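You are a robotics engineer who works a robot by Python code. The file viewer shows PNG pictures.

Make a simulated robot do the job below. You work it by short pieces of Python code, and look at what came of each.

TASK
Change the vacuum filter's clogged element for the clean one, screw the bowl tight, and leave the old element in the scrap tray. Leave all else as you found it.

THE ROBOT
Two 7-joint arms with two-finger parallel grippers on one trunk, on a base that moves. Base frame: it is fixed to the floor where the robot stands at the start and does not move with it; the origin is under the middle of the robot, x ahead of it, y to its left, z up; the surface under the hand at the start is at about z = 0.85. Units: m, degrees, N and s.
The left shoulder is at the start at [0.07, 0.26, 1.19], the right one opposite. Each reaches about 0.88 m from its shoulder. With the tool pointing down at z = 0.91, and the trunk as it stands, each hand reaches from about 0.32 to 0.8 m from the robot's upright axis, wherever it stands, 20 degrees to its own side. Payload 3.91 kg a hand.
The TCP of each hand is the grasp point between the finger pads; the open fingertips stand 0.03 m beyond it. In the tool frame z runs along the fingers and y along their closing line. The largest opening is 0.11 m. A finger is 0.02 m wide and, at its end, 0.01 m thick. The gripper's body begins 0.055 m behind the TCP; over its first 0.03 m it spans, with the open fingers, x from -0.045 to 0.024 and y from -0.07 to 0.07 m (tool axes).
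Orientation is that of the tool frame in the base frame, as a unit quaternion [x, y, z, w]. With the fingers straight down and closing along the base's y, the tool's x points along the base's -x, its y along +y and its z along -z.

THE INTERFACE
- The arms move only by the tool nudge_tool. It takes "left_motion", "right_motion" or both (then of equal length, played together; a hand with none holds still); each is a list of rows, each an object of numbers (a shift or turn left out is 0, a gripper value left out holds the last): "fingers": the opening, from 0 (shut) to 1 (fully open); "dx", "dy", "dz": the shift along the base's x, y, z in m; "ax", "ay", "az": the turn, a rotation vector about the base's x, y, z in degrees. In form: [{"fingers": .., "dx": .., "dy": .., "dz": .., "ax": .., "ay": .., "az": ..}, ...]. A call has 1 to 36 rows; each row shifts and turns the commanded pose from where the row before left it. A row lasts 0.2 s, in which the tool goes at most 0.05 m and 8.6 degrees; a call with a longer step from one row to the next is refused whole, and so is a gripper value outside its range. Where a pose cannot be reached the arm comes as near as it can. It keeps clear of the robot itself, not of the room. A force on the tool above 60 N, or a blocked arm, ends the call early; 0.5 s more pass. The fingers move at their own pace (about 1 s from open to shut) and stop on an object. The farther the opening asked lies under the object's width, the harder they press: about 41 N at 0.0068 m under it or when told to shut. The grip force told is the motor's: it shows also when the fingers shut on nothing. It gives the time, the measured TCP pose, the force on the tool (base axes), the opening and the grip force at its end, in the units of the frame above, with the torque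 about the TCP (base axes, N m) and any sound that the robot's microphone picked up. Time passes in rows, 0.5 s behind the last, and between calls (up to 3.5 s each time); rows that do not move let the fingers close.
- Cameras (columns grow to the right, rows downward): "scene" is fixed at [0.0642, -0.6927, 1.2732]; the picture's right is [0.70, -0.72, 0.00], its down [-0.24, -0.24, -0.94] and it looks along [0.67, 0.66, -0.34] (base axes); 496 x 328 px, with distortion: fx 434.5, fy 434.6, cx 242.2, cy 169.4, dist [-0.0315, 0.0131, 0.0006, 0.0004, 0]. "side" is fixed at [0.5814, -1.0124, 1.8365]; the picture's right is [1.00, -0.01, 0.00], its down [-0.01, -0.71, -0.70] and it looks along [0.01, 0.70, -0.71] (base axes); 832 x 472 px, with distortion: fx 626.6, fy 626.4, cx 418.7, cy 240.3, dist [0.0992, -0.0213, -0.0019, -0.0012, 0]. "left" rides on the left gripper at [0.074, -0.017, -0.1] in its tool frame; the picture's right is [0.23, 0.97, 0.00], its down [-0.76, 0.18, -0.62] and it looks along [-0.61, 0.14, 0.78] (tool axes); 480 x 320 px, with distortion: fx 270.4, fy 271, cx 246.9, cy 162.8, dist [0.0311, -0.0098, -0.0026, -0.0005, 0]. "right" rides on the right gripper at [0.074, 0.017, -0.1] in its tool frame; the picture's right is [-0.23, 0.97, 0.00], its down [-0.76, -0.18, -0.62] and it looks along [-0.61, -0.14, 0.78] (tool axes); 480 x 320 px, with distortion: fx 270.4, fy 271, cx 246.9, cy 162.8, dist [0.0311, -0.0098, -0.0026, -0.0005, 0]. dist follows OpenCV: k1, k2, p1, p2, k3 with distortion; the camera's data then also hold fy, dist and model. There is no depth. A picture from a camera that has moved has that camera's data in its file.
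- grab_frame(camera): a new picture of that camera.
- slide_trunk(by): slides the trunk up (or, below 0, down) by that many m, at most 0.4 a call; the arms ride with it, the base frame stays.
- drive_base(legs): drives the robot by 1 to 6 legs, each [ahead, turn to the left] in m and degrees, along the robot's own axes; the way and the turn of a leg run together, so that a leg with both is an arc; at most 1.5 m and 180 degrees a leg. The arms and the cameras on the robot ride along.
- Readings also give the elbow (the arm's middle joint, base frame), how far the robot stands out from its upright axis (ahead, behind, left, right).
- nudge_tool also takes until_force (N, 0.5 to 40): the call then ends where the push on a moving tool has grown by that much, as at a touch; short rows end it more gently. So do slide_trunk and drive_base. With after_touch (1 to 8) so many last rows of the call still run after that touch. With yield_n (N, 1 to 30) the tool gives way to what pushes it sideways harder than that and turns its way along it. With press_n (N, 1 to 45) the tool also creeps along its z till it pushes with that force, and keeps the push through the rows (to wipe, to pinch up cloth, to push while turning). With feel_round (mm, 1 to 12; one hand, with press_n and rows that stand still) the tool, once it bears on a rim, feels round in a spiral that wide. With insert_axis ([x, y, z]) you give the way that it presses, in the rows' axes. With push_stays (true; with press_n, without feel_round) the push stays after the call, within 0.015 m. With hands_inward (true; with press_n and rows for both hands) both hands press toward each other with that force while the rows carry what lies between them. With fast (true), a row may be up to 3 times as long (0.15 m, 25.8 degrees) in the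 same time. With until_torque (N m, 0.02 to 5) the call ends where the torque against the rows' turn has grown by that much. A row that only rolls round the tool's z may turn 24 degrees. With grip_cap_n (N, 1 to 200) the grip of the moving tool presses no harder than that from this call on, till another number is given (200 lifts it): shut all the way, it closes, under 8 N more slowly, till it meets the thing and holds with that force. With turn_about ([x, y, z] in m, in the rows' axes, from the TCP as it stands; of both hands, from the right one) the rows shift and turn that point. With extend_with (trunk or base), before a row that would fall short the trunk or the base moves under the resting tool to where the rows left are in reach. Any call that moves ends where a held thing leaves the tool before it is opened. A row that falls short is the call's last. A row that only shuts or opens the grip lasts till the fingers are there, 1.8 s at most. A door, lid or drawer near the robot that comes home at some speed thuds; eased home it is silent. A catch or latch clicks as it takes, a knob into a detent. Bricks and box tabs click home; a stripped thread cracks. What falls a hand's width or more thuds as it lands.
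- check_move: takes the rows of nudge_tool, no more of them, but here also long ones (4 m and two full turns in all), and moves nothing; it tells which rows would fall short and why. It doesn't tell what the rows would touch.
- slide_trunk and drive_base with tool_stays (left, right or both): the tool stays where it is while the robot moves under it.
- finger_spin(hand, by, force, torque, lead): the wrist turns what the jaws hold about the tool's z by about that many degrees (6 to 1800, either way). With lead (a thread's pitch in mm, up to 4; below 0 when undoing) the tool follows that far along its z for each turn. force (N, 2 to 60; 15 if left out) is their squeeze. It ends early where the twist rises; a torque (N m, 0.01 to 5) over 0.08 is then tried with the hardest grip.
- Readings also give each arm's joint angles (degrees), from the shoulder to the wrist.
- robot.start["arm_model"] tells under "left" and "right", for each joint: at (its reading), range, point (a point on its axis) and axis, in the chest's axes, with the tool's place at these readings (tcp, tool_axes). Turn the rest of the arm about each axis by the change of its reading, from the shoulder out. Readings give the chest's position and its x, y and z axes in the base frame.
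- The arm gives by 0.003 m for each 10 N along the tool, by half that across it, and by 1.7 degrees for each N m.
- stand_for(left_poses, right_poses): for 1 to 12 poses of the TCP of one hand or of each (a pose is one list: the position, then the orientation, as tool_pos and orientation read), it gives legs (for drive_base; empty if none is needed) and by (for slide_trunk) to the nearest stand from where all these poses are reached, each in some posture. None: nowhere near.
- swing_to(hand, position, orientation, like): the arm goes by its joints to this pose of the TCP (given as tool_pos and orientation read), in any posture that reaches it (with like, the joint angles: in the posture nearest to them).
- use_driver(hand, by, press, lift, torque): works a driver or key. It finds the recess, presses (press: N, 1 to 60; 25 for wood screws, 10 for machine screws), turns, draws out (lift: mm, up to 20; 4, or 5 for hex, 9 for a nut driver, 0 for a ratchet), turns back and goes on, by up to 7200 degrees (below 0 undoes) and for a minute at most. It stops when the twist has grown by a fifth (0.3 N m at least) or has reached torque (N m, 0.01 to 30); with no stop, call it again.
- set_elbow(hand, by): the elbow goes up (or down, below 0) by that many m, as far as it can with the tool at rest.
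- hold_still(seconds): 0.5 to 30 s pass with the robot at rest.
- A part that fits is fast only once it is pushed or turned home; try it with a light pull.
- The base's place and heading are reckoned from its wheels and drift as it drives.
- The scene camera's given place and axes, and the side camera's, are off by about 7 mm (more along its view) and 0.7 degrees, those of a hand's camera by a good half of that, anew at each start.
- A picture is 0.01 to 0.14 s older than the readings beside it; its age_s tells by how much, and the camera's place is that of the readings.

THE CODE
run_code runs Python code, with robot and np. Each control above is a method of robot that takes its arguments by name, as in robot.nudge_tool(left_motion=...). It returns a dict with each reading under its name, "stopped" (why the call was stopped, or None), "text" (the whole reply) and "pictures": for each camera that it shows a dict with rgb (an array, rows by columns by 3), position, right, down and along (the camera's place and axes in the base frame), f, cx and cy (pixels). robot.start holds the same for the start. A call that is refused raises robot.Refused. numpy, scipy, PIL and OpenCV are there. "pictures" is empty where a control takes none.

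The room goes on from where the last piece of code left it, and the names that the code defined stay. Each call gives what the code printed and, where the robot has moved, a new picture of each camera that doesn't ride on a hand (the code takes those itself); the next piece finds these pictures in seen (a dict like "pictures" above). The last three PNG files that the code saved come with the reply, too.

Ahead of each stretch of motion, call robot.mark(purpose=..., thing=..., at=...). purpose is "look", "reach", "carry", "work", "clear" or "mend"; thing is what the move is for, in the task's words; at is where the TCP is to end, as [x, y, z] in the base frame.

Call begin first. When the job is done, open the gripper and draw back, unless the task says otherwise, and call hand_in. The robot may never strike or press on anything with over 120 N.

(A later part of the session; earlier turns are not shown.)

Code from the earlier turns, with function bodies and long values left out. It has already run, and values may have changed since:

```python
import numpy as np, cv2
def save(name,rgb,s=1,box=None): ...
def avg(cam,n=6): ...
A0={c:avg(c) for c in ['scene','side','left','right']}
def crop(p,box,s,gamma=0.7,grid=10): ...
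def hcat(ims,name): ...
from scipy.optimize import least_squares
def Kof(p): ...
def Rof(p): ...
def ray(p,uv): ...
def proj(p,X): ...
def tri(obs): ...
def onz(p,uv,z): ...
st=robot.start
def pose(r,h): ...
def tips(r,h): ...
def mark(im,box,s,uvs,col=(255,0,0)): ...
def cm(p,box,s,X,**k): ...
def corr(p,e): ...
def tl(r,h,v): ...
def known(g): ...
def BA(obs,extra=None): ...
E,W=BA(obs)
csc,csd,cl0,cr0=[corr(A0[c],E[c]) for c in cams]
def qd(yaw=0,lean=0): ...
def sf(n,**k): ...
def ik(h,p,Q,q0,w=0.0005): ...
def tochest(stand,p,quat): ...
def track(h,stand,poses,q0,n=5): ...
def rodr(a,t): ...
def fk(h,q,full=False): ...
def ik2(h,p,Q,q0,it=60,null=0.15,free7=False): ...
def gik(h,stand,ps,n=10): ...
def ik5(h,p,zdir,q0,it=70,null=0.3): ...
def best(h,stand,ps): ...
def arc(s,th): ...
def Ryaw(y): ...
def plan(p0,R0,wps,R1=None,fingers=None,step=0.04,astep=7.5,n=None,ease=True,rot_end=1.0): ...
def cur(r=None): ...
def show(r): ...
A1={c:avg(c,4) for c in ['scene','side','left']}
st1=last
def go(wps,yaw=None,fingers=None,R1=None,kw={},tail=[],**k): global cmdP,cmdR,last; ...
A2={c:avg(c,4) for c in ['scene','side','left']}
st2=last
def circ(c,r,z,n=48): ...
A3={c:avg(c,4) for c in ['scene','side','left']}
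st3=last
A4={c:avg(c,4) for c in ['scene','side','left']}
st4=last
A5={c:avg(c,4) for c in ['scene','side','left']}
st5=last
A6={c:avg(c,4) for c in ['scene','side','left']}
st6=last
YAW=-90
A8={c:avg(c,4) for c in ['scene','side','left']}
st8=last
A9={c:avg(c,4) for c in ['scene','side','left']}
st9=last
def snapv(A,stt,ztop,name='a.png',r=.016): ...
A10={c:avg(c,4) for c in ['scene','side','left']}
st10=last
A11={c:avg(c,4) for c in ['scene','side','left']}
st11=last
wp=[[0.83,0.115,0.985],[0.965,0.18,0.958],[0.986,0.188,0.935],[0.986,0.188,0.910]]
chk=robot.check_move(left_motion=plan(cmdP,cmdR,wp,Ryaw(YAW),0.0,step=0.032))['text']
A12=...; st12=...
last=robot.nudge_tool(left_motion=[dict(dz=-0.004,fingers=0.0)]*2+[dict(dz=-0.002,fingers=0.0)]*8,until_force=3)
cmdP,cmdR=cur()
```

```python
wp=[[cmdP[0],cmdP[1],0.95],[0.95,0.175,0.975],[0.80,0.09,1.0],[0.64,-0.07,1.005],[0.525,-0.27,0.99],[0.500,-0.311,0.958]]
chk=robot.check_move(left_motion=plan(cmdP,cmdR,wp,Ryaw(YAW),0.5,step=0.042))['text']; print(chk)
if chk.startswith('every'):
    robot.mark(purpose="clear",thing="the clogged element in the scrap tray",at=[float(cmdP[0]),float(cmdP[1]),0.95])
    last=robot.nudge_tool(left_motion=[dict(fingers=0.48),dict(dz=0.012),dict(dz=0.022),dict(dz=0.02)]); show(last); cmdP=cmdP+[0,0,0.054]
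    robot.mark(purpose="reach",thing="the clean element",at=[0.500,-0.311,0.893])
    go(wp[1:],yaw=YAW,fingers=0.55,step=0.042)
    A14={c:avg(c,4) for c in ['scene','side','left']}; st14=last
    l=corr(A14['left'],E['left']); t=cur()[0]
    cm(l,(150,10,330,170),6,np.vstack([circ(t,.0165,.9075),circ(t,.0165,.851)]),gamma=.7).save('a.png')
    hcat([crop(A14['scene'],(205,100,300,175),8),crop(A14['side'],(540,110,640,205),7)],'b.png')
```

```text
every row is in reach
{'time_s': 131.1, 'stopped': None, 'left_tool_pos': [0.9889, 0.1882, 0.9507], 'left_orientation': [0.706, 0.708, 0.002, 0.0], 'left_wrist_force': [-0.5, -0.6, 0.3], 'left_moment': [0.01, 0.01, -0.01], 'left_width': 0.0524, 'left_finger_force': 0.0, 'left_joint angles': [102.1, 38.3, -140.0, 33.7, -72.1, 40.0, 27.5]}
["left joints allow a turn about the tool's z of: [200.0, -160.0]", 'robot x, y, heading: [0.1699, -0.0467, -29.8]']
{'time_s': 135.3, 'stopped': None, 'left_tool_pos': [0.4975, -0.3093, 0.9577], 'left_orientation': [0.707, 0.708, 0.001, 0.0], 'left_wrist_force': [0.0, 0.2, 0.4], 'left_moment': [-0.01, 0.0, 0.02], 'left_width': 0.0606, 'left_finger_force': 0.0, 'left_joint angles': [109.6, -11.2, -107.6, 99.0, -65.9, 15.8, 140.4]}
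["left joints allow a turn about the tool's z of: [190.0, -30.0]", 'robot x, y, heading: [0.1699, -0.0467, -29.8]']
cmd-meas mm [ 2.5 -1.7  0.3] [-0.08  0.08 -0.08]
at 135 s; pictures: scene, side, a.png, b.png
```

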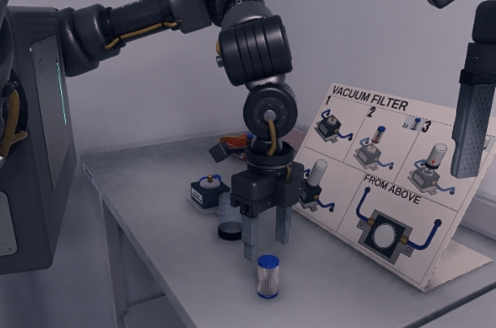

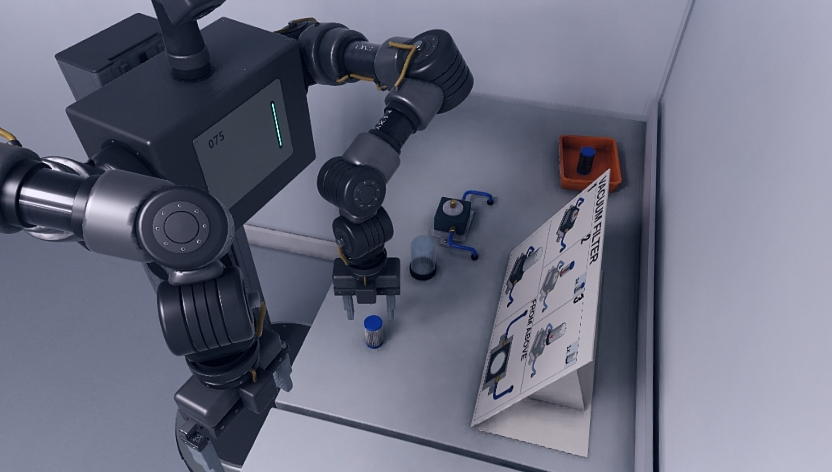

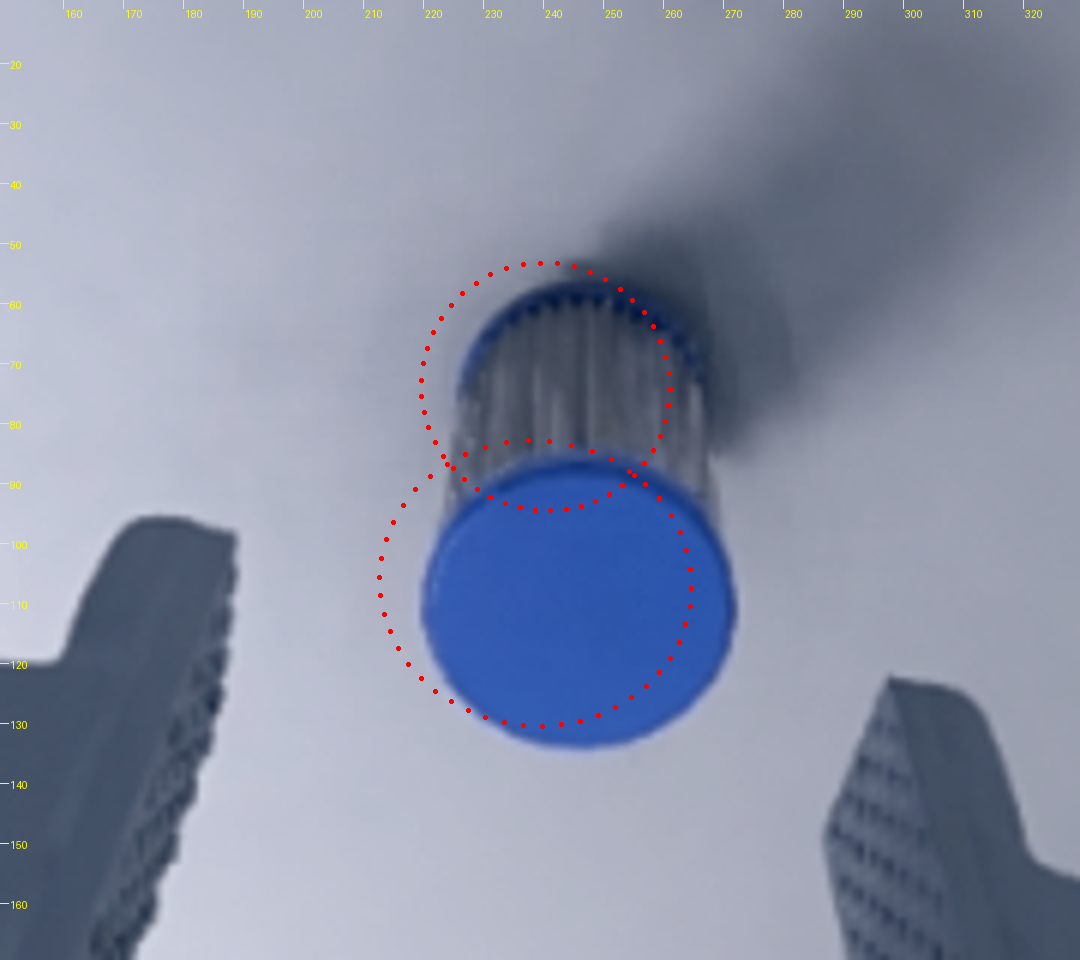

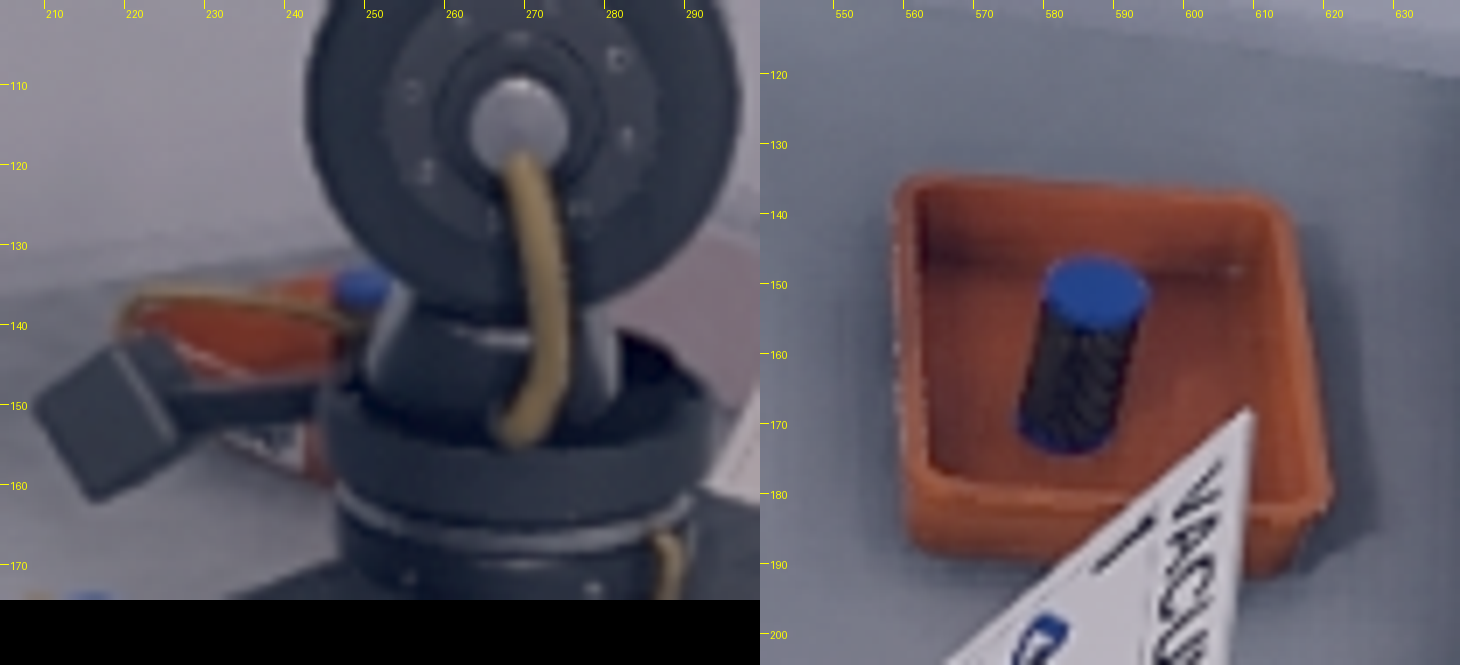

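```python
# camera in tool frame, averaged
pos=[];Rs=[]
for A,s in [(A0,st),(A1,st1),(A2,st2),(A3,st3),(A4,st4),(A5,st5),(A6,st6),(A8,st8),(A9,st9),(A10,st10),(A11,st11),(A12,st12),(A14,st14)]:
    t,R=pose(s,'left'); p=A['left']; pos.append(R.T@(p['position']-t)); Rs.append(Rof(p)@R)
print(np.mean(pos,0),np.std(pos,0))
Rm=np.mean(Rs,0); TC=dict(A0['left']); TC['position']=np.mean(pos,0); TC['right'],TC['down'],TC['along']=Rm; TC=corr(TC,E['left'])
def blue_edges(rgb,c0,angs,rmax=60):
    a=rgb.astype(float); b=(a[...,2]-0.5*(a[...,0]+a[...,1]))/(a.sum(2)/3+10)
    from scipy.ndimage import map_coordinates
    out=[]
    for t in np.radians(angs):
        rr=np.arange(5,rmax,.25); v=map_coordinates(b,[c0[1]+rr*np.sin(t),c0[0]+rr*np.cos(t)],order=1)
        i=np.argmax(v<0.55*np.median(v[:20])+0.08); out.append((c0[0]+rr[i]*np.cos(t),c0[1]+rr[i]*np.sin(t)))
    return np.array(out)
def fit_el(top,bot,x0,H=0.0575,r=0.0165,zfix=None):
    def f(x):
        z=x[2] if zfix is None else zfix
        res=[]
        for pts,zz in ((top,z),(bot,z+H)):
            c=proj(TC,circ(x[:2],r,zz,720))
            res+=[np.linalg.norm(c-np.array(p),axis=1).min() for p in pts]
        return np.array(res)
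    s=least_squares(f,x0,x_scale=.001,diff_step=None); return (s.x*1000).round(2),np.sqrt(np.mean(s.fun**2)).round(2)
oldtop=[(202.3,177),(276.8,177),(240,203.3),(215,196),(264,196)]; oldbot=[(241,88.3),(222,96),(260,96)]
newtop=[(219.7,110),(272.3,110),(246,134.2)]; newbot=[(246,56.2),(225.7,75),(267.3,74)]
print('old in hand',fit_el(oldtop,oldbot,[0,0,-.014]))
print('new',fit_el(newtop,newbot,[0,0,.05]),fit_el(newtop,newbot,[0,0,.05],zfix=.0502))
```

```text
[ 0.07340247 -0.0176921  -0.09990675] [0.000622   0.00075288 0.00083134]
old in hand (array([  0.55,   0.23, -15.1 ]), np.float64(0.28))
new (array([-0.62,  3.34, 48.89]), np.float64(0.24)) (array([-1.14,  3.5 , 50.  ]), np.float64(0.33))
at 135 s; pictures: none, as the robot has not moved
```

```python
tg=cmdP+[0.0032,-0.0014,-0.0645]
go([[tg[0],tg[1],cmdP[2]-0.02],tg],step=0.022,fingers=0.45)
A15={c:avg(c,4) for c in ['left']}; st15=last
box=(160,60,320,220)
mark(crop(A15['left'],box,6),box,6,oldtop+oldbot).save('a.png')
```

```text
{'time_s': 136.5, 'stopped': None, 'left_tool_pos': [0.5011, -0.3121, 0.8949], 'left_orientation': [0.707, 0.708, 0.0, -0.001], 'left_wrist_force': [-0.8, 0.4, 0.5], 'left_moment': [0.02, 0.01, -0.02], 'left_width': 0.0497, 'left_finger_force': 0.0, 'left_joint angles': [102.8, -12.8, -113.5, 96.0, -62.6, 9.9, 138.4]}
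["left joints allow a turn about the tool's z of: [160.0, -40.0]", 'robot x, y, heading: [0.1699, -0.0467, -29.8]']
cmd-meas mm [ 2.1 -0.3 -1.4] [-0.08 -0.08 -0.08]
at 137 s; pictures: scene, side, a.png
```

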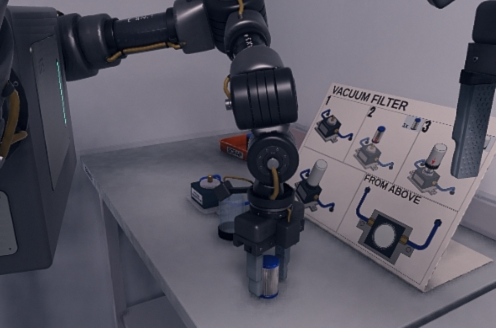

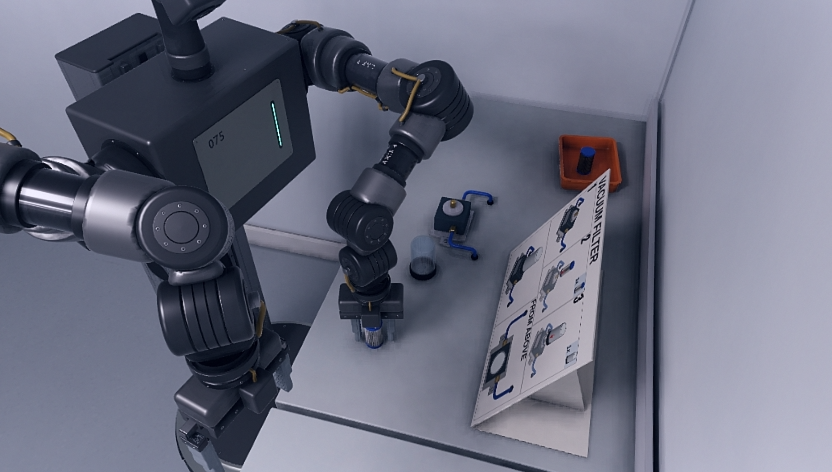

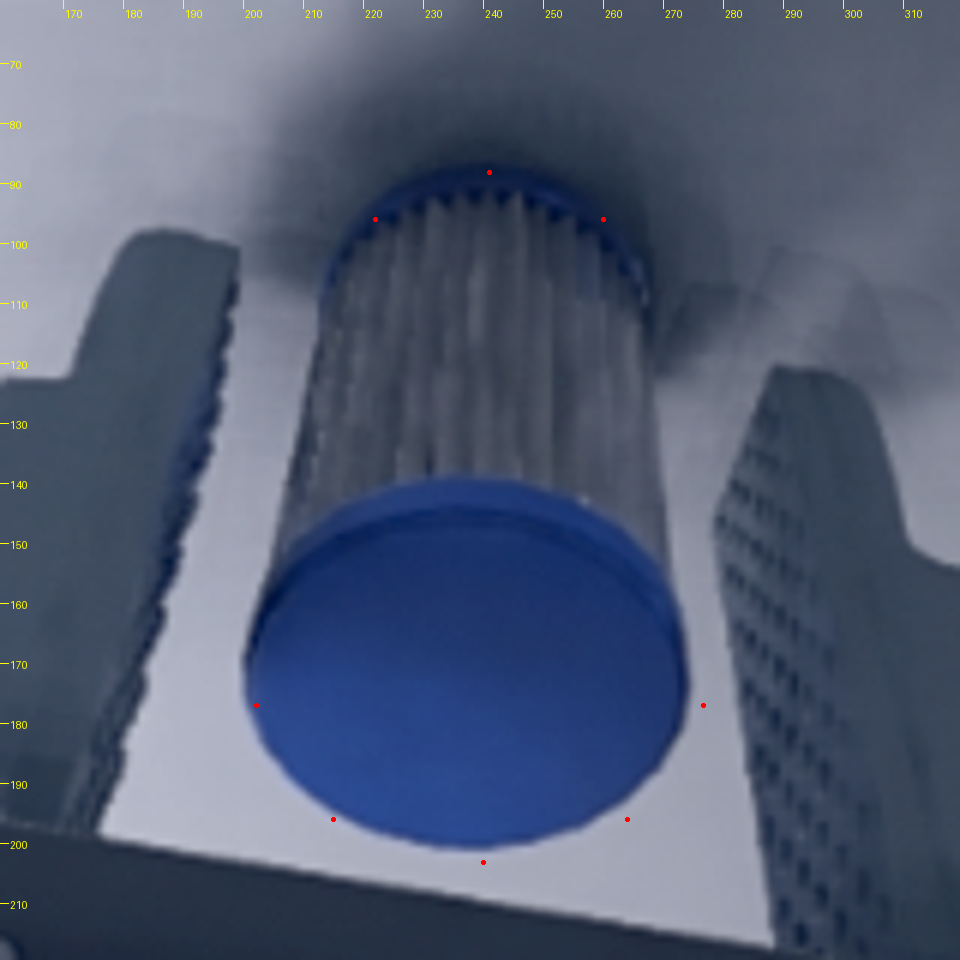

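```python
last=robot.nudge_tool(left_motion=[dict(dx=-0.0009,dz=-0.001,fingers=0.0),dict(fingers=0.0),dict(fingers=0.0)],grip_cap_n=28); show(last)
cmdP=cmdP+[-0.0009,0,-0.001]
assert 0.030<last['left_width']<0.035
robot.mark(purpose="carry",thing="the clean element",at=[0.6615,0.0073,0.947])
o=cmdP-cur()[0]; print(o)
go([[cmdP[0]+.002,cmdP[1]+.004,0.93],[0.535,-0.245,0.99],[0.595,-0.125,1.012],[0.652,-0.01,1.003],[0.6620,0.0068,0.975]],yaw=YAW,fingers=0.0,step=0.035)
A16={c:avg(c,4) for c in ['scene','side','left']}; st16=last
box=(160,30,320,220)
hcat([mark(crop(A16['left'],box,5),box,5,oldtop+oldbot),crop(A11['left'],box,5)],'a.png')
hcat([crop(A16['scene'],(185,125,240,200),12),crop(A16['side'],(430,160,480,230),12)],'b.png')
```

```text
{'time_s': 137.3, 'stopped': None, 'left_tool_pos': [0.5015, -0.3124, 0.8938], 'left_orientation': [0.707, 0.708, 0.001, -0.002], 'left_wrist_force': [-0.3, 0.1, 0.7], 'left_moment': [0.0, -0.03, -0.01], 'left_width': 0.0329, 'left_finger_force': 18.2, 'left_joint angles': [102.7, -13.0, -113.5, 95.9, -62.6, 9.9, 138.5]}
["left joints allow a turn about the tool's z of: [160.0, -40.0]", 'robot x, y, heading: [0.1699, -0.0467, -29.8]']
[ 0.0008  0.     -0.0013]
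{'time_s': 140.6, 'stopped': None, 'left_tool_pos': [0.659, 0.0066, 0.9745], 'left_orientation': [0.707, 0.707, 0.0, 0.0], 'left_wrist_force': [-0.3, 0.9, 0.7], 'left_moment': [0.01, 0.02, 0.02], 'left_width': 0.0328, 'left_finger_force': 24.4, 'left_joint angles': [117.7, 44.2, -118.2, 134.8, -70.5, 8.2, 116.8]}
["left joints allow a turn about the tool's z of: [290.0, -50.0]", 'robot x, y, heading: [0.1699, -0.0467, -29.8]']
cmd-meas mm [3.  0.2 0.5] [0. 0. 0.]
at 141 s; pictures: scene, side, a.png, b.png
```

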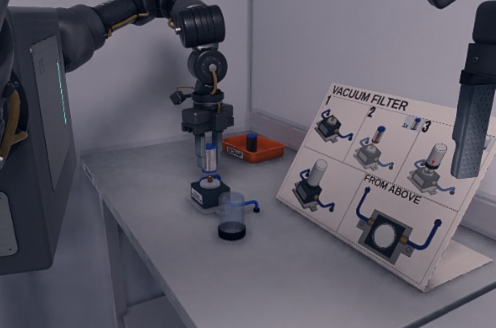

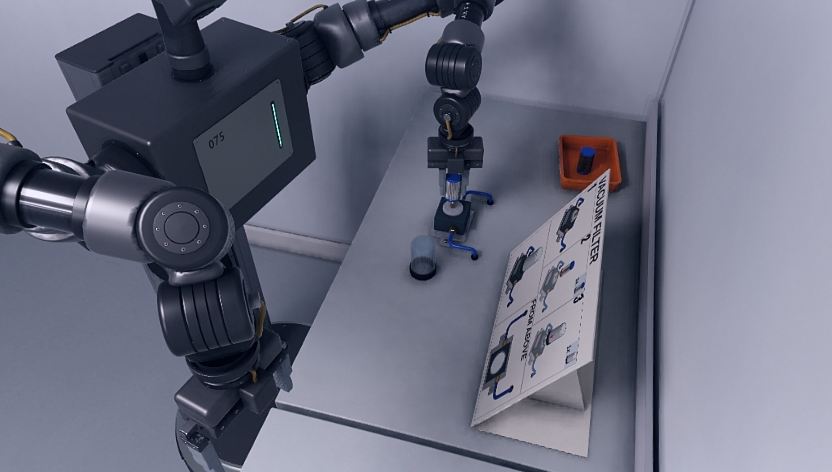

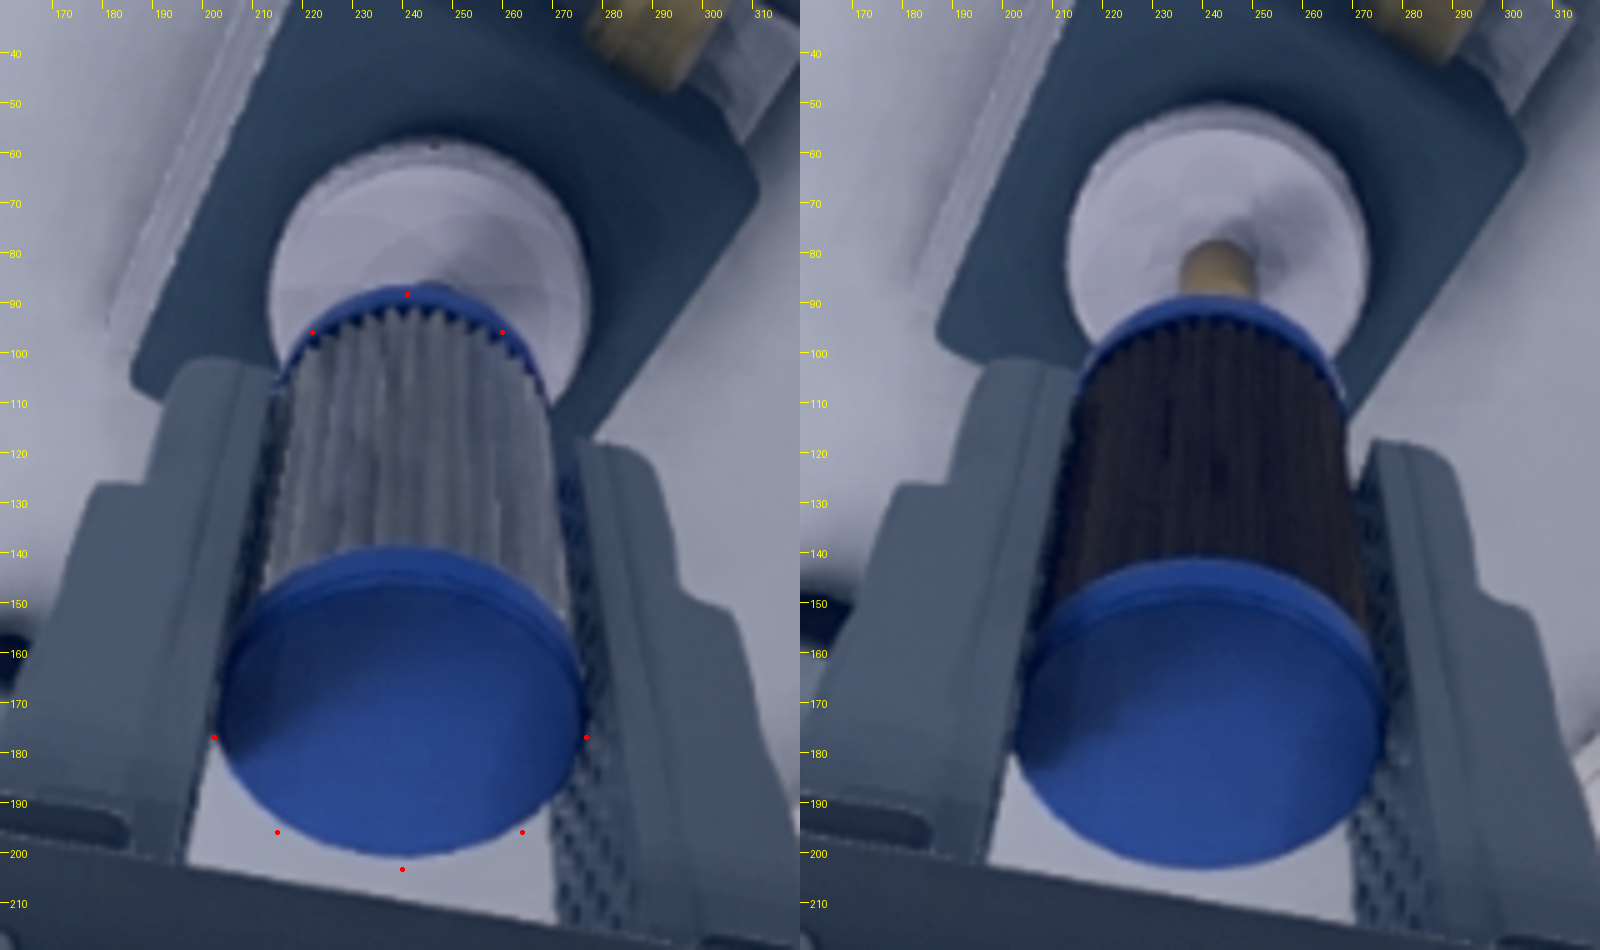

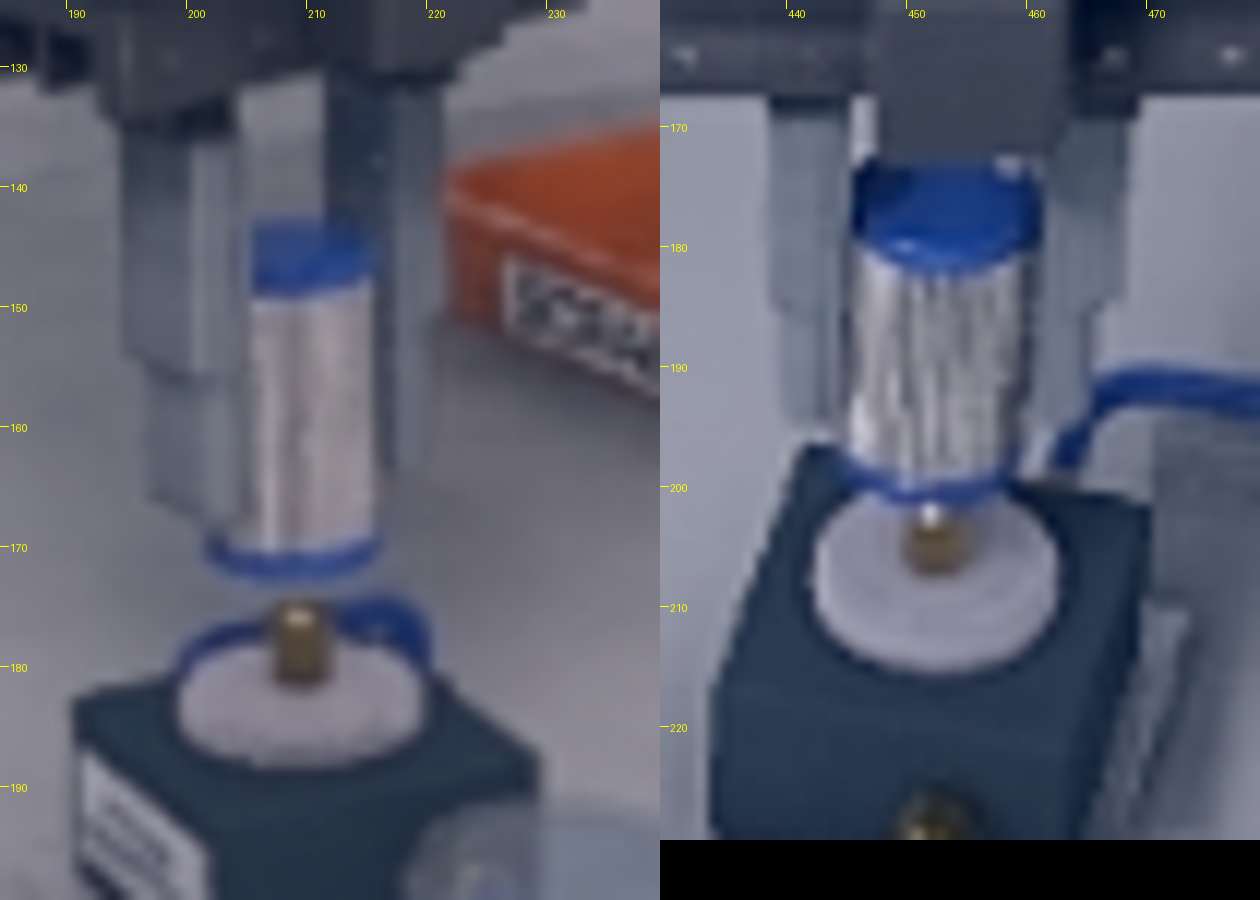

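```python
def fit_circ(pts,z,r,x0=(0,0)):
    def f(x):
        c=proj(TC,circ(x,r,z,1440)); return np.array([np.linalg.norm(c-np.array(p),axis=1).min() for p in pts])
    s=least_squares(f,x0,x_scale=.001); return (s.x*1000).round(2),np.sqrt(np.mean(s.fun**2)).round(2)
def centre_xy(uL,uR,vfront,z):
    # from silhouette extremes and front edge: solve x,y,r
    def f(x):
        c=proj(TC,circ(x[:2],x[2],z,720)); return [c[:,0].min()-uL,c[:,0].max()-uR,c[:,1].min()-vfront]
    return (least_squares(f,[0,0,.02],x_scale=.001).x*1000).round(2)
print('A11',centre_xy(212.7,273.5,55,0.9912-0.904))
print('A16',centre_xy(213.1,277.7,62.5,0.9745-0.904))
print('A10',centre_xy(205.5,277.7,80.5,0.9468-0.904))
print('old',fit_el(oldtop,oldbot,[0,0,-.014],zfix=-.015))
print('new',fit_el([(202.8,174),(276.6,174),(240,201.2)],[(241,86.2)],[0,0,-.014]),fit_el([(202.8,174),(276.6,174),(240,201.2)],[(241,86.2)],[0,0,-.014],zfix=-.015))
```

```text
A11 [-0.57  0.92 22.45]
A16 [ 0.54  2.49 22.26]
A10 [-0.4   0.49 22.05]
old (array([  0.43,   0.24, -14.  ]), np.float64(0.28))
new (array([  1.61,   0.11, -14.68]), np.float64(0.37)) (array([  1.83,   0.11, -14.  ]), np.float64(0.4))
at 141 s; pictures: none, as the robot has not moved
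```

```python
robot.mark(purpose="work",thing="the clean element (push onto the spigot)",at=[0.6613,0.0062,0.947])
rows=[dict(dx=0.0022,dy=-0.0004,dz=-0.004,fingers=0.0)]+[dict(dz=-0.004,fingers=0.0)]*4+[dict(dz=-0.002,fingers=0.0)]*8
last=robot.nudge_tool(left_motion=rows,until_force=18); show(last); cmdP,cmdR=cur()
A17={c:avg(c,4) for c in ['scene','side','left']}; st17=last
box=(160,30,320,220)
hcat([mark(crop(A17['left'],box,5),box,5,oldtop+oldbot),crop(A10['left'],box,5)],'a.png')
hcat([crop(A17['scene'],(185,125,240,200),12),crop(A10['scene'],(185,125,240,200),12)],'b.png')
```

```text
{'time_s': 143.9, 'stopped': "stopped in row 13 (left hand): the force on the tool changed by as much as was asked; the commanded pose now lies on the row's line, as far along as the tool got", 'left_tool_pos': [0.6606, 0.0071, 0.9476], 'left_orientation': [0.707, 0.707, 0.0, 0.0], 'left_wrist_force': [-2.4, 0.0, 3.0], 'left_moment': [0.04, 0.07, 0.0], 'left_width': 0.0328, 'left_finger_force': 24.0, 'left_joint angles': [113.2, 44.2, -119.0, 133.3, -69.8, 3.8, 115.3]}
["left joints allow a turn about the tool's z of: [280.0, -50.0]", 'robot x, y, heading: [0.1699, -0.0467, -29.8]', 'heard: snap', "stopped in row 13 (left hand): the force on the tool changed by as much as was asked; the commanded pose now lies on the row's line, as far along as the tool got"]
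at 144 s; pictures: scene, side, a.png, b.png
```

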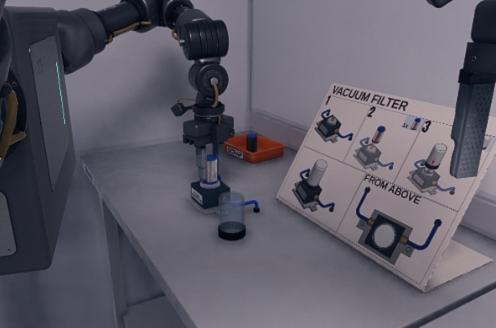

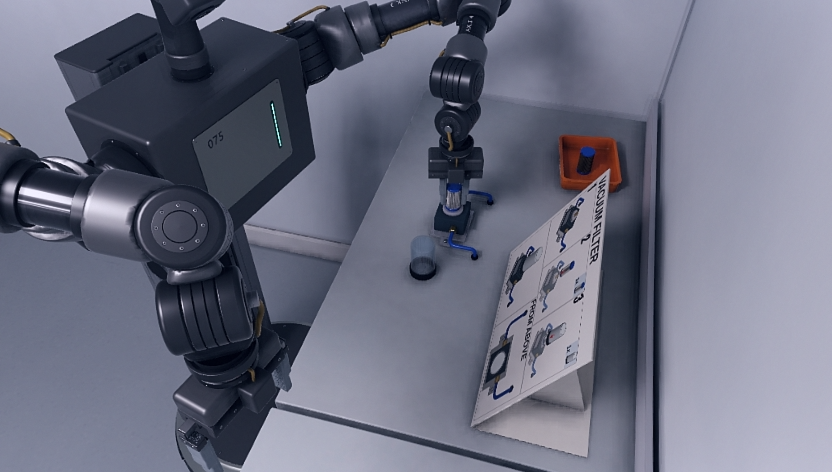

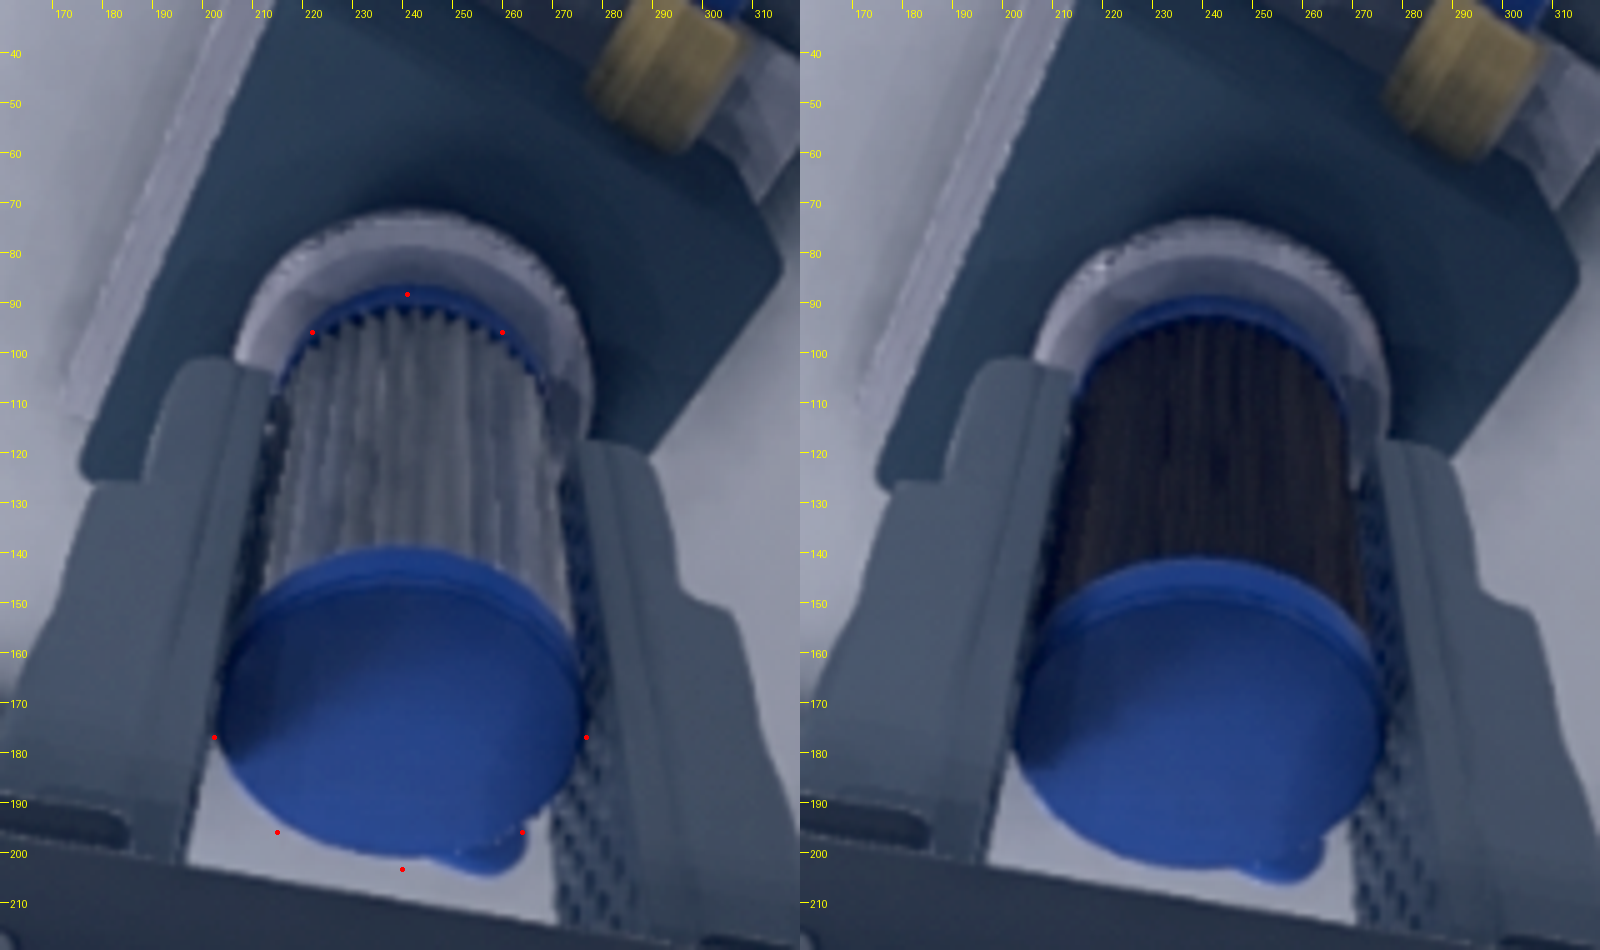

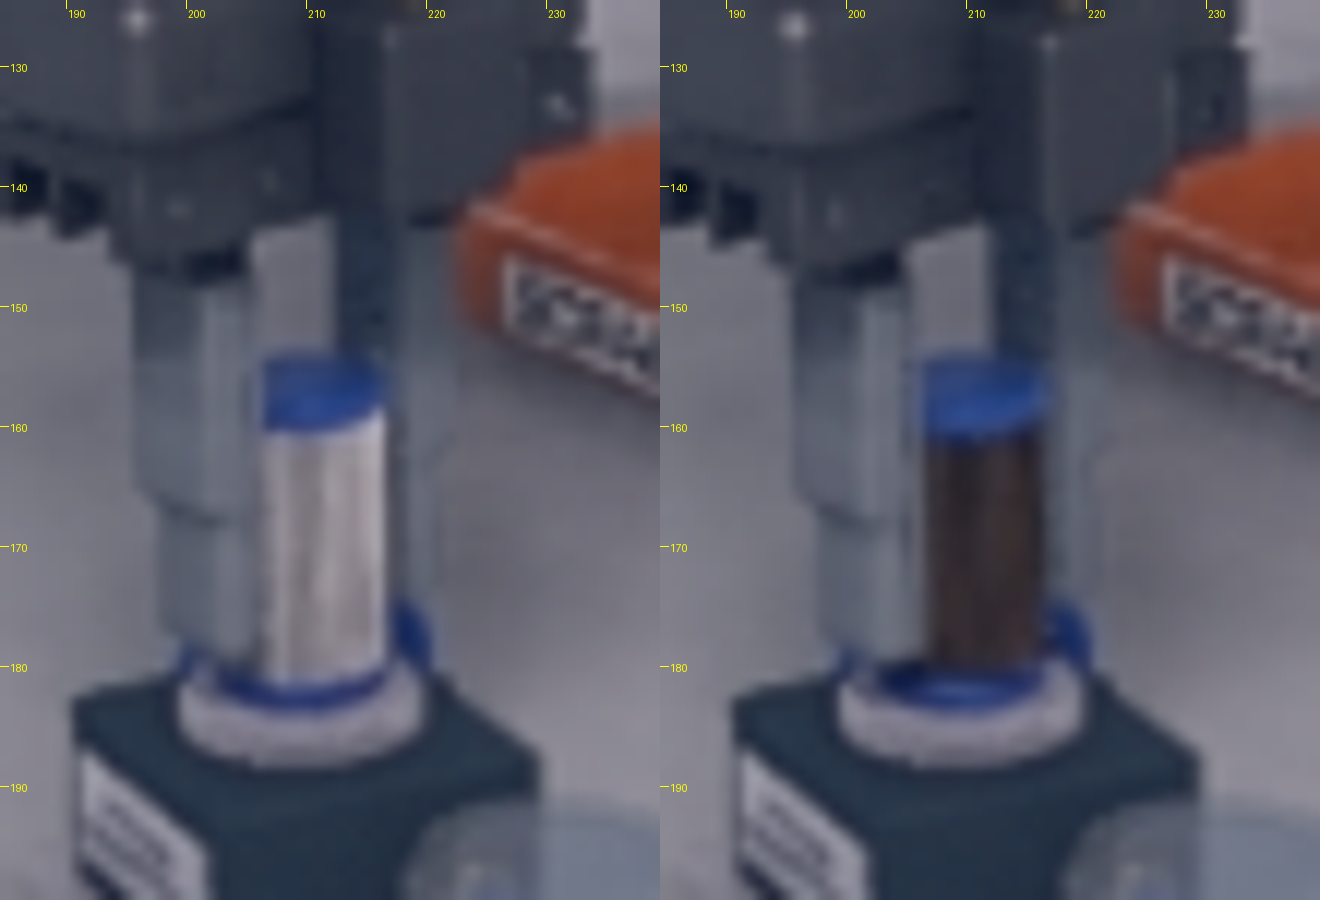

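```python
Wb=tri([(csc,(231.3,227)),(csd,(422.3,265.5))]); print(Wb)
b=Wb[0][:2]+[-0.0035,0.0013]; print(b)
robot.mark(purpose="clear",thing="the clean element",at=[0.661,0.007,1.003])
last=robot.nudge_tool(left_motion=[dict(fingers=0.55),dict(dz=0.012,fingers=0.68),dict(dz=0.024),dict(dz=0.02)],grip_cap_n=200); show(last); cmdP=cmdP+[0,0,0.056]
robot.mark(purpose="reach",thing="the bowl",at=[float(b[0]),float(b[1]),0.903])
go([[0.63,-0.06,1.008],[b[0]+.002,b[1]+.005,0.997],[b[0],b[1],0.98]],yaw=YAW,fingers=0.68,step=0.035)
A18={c:avg(c,4) for c in ['scene','side','left']}; st18=last
box=(160,10,320,170); t=cur()[0]
im=crop(A18['left'],box,6); mark(im,box,6,proj(TC,np.vstack([circ((0,0),.025,t[2]-.866),circ((0,0),.028,t[2]-.851)]))).save('a.png')
hcat([crop(A18['scene'],(180,140,260,250),8),crop(A18['side'],(395,170,480,290),7)],'b.png')
```

```text
(array([ 0.5978, -0.1341,  0.8649]), [0.2, 0.2])
[ 0.5943 -0.1328]
{'time_s': 146.0, 'stopped': None, 'left_tool_pos': [0.6641, 0.0065, 1.0034], 'left_orientation': [0.707, 0.707, -0.001, 0.001], 'left_wrist_force': [0.2, -0.1, -0.6], 'left_moment': [0.04, -0.02, -0.02], 'left_width': 0.0748, 'left_finger_force': 0.2, 'left_joint angles': [120.6, 45.1, -115.4, 134.1, -73.2, 13.2, 116.0]}
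["left joints allow a turn about the tool's z of: [280.0, -50.0]", 'robot x, y, heading: [0.1699, -0.0467, -29.8]']
{'time_s': 147.7, 'stopped': None, 'left_tool_pos': [0.5945, -0.1331, 0.9796], 'left_orientation': [0.707, 0.707, -0.001, 0.0], 'left_wrist_force': [-0.3, 1.3, 0.8], 'left_moment': [-0.01, -0.01, -0.01], 'left_width': 0.0748, 'left_finger_force': 0.0, 'left_joint angles': [113.5, 19.3, -110.2, 126.8, -67.2, 10.7, 135.5]}
["left joints allow a turn about the tool's z of: [300.0, -30.0]", 'robot x, y, heading: [0.1699, -0.0467, -29.8]']
cmd-meas mm [-0.2  0.3  0.4] [ 0.08 -0.08  0.  ]
at 148 s; pictures: scene, side, a.png, b.png
```

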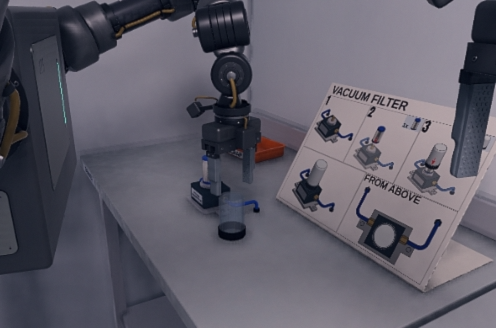

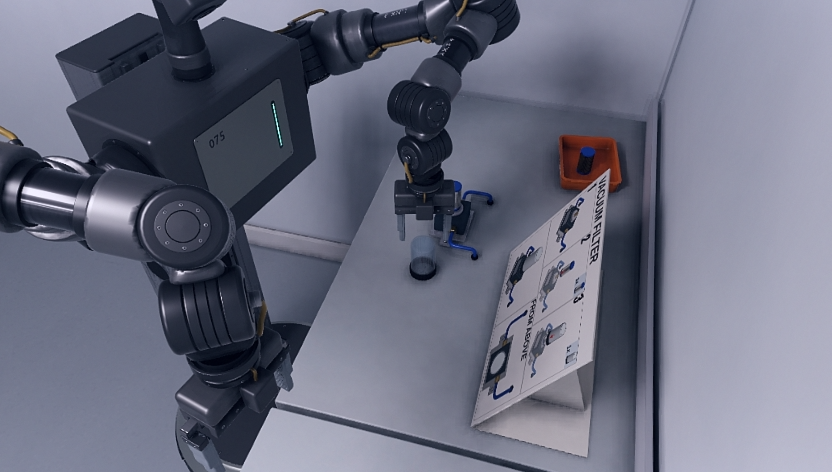

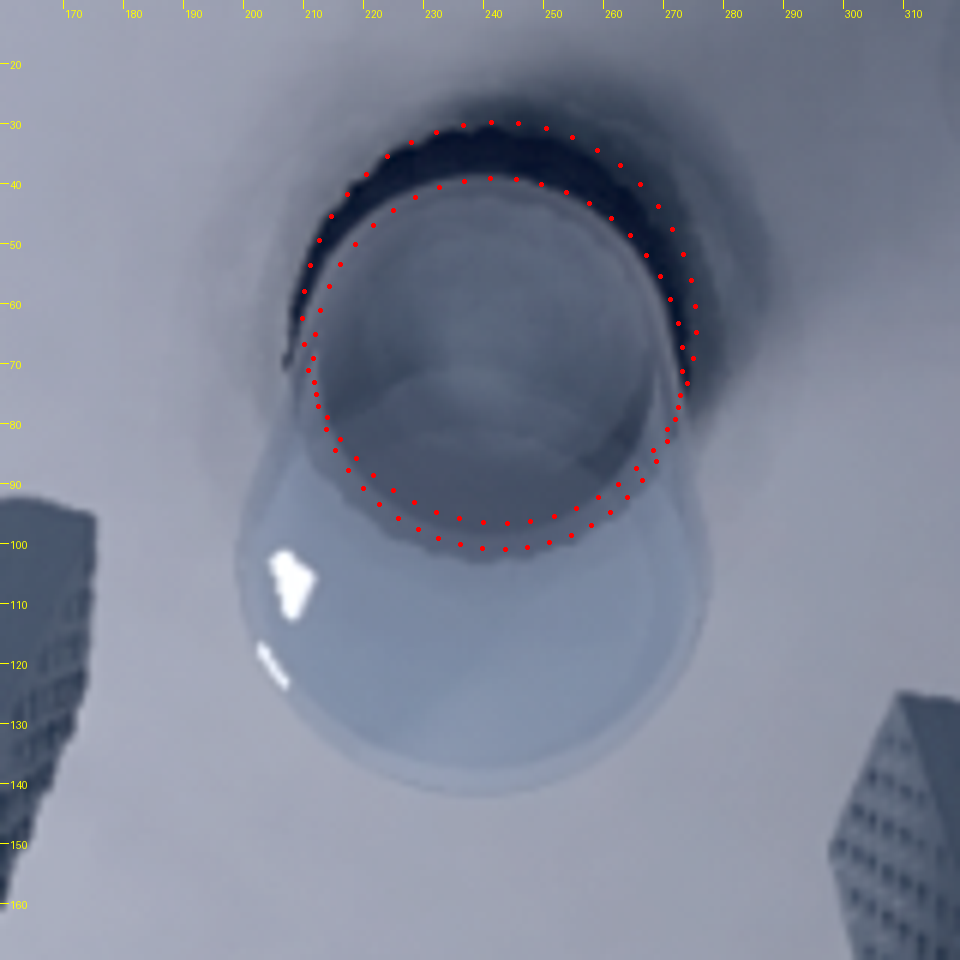

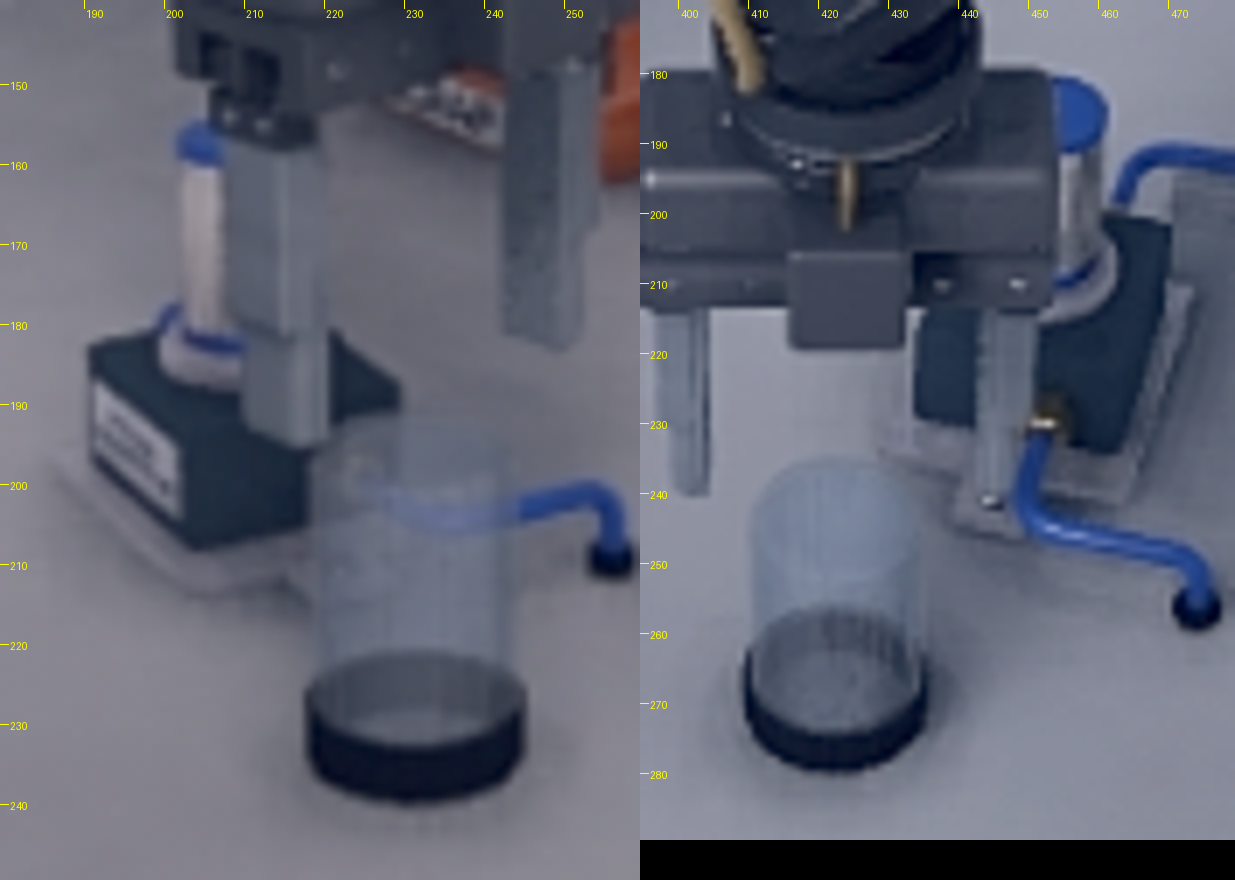

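```python
tg=cmdP+[-0.001,0,0]; tg[2]=0.904
go([[tg[0],tg[1],0.95],tg],step=0.025,fingers=0.6)
A19={c:avg(c,4) for c in ['scene','side','left']}; st19=last
box=(160,40,320,220); t=cur()[0]
im=mark(crop(A19['left'],box,5),box,5,proj(TC,np.vstack([circ((0,0),.0252,t[2]-.8655),circ((0,0),.027,t[2]-.8505)])))
t4=cur(st4)[0]
im2=mark(crop(A4['left'],box,5,gamma=.55),box,5,proj(TC,np.vstack([circ((0,0),.0252,t4[2]-.911),circ((0,0),.027,t4[2]-.896)])))
hcat([im,im2],'a.png')
```

```text
{'time_s': 149.2, 'stopped': None, 'left_tool_pos': [0.5963, -0.1336, 0.9025], 'left_orientation': [0.707, 0.707, -0.001, 0.0], 'left_wrist_force': [-0.5, -0.5, 0.9], 'left_moment': [0.04, 0.03, -0.01], 'left_width': 0.0659, 'left_finger_force': 0.1, 'left_joint angles': [103.9, 17.5, -115.3, 123.8, -65.2, -0.3, 133.1]}
["left joints allow a turn about the tool's z of: [300.0, -40.0]", 'robot x, y, heading: [0.1699, -0.0467, -29.8]']
cmd-meas mm [-3.   0.8  1.5] [ 0.08 -0.08  0.  ]
at 149 s; pictures: scene, side, a.png
```

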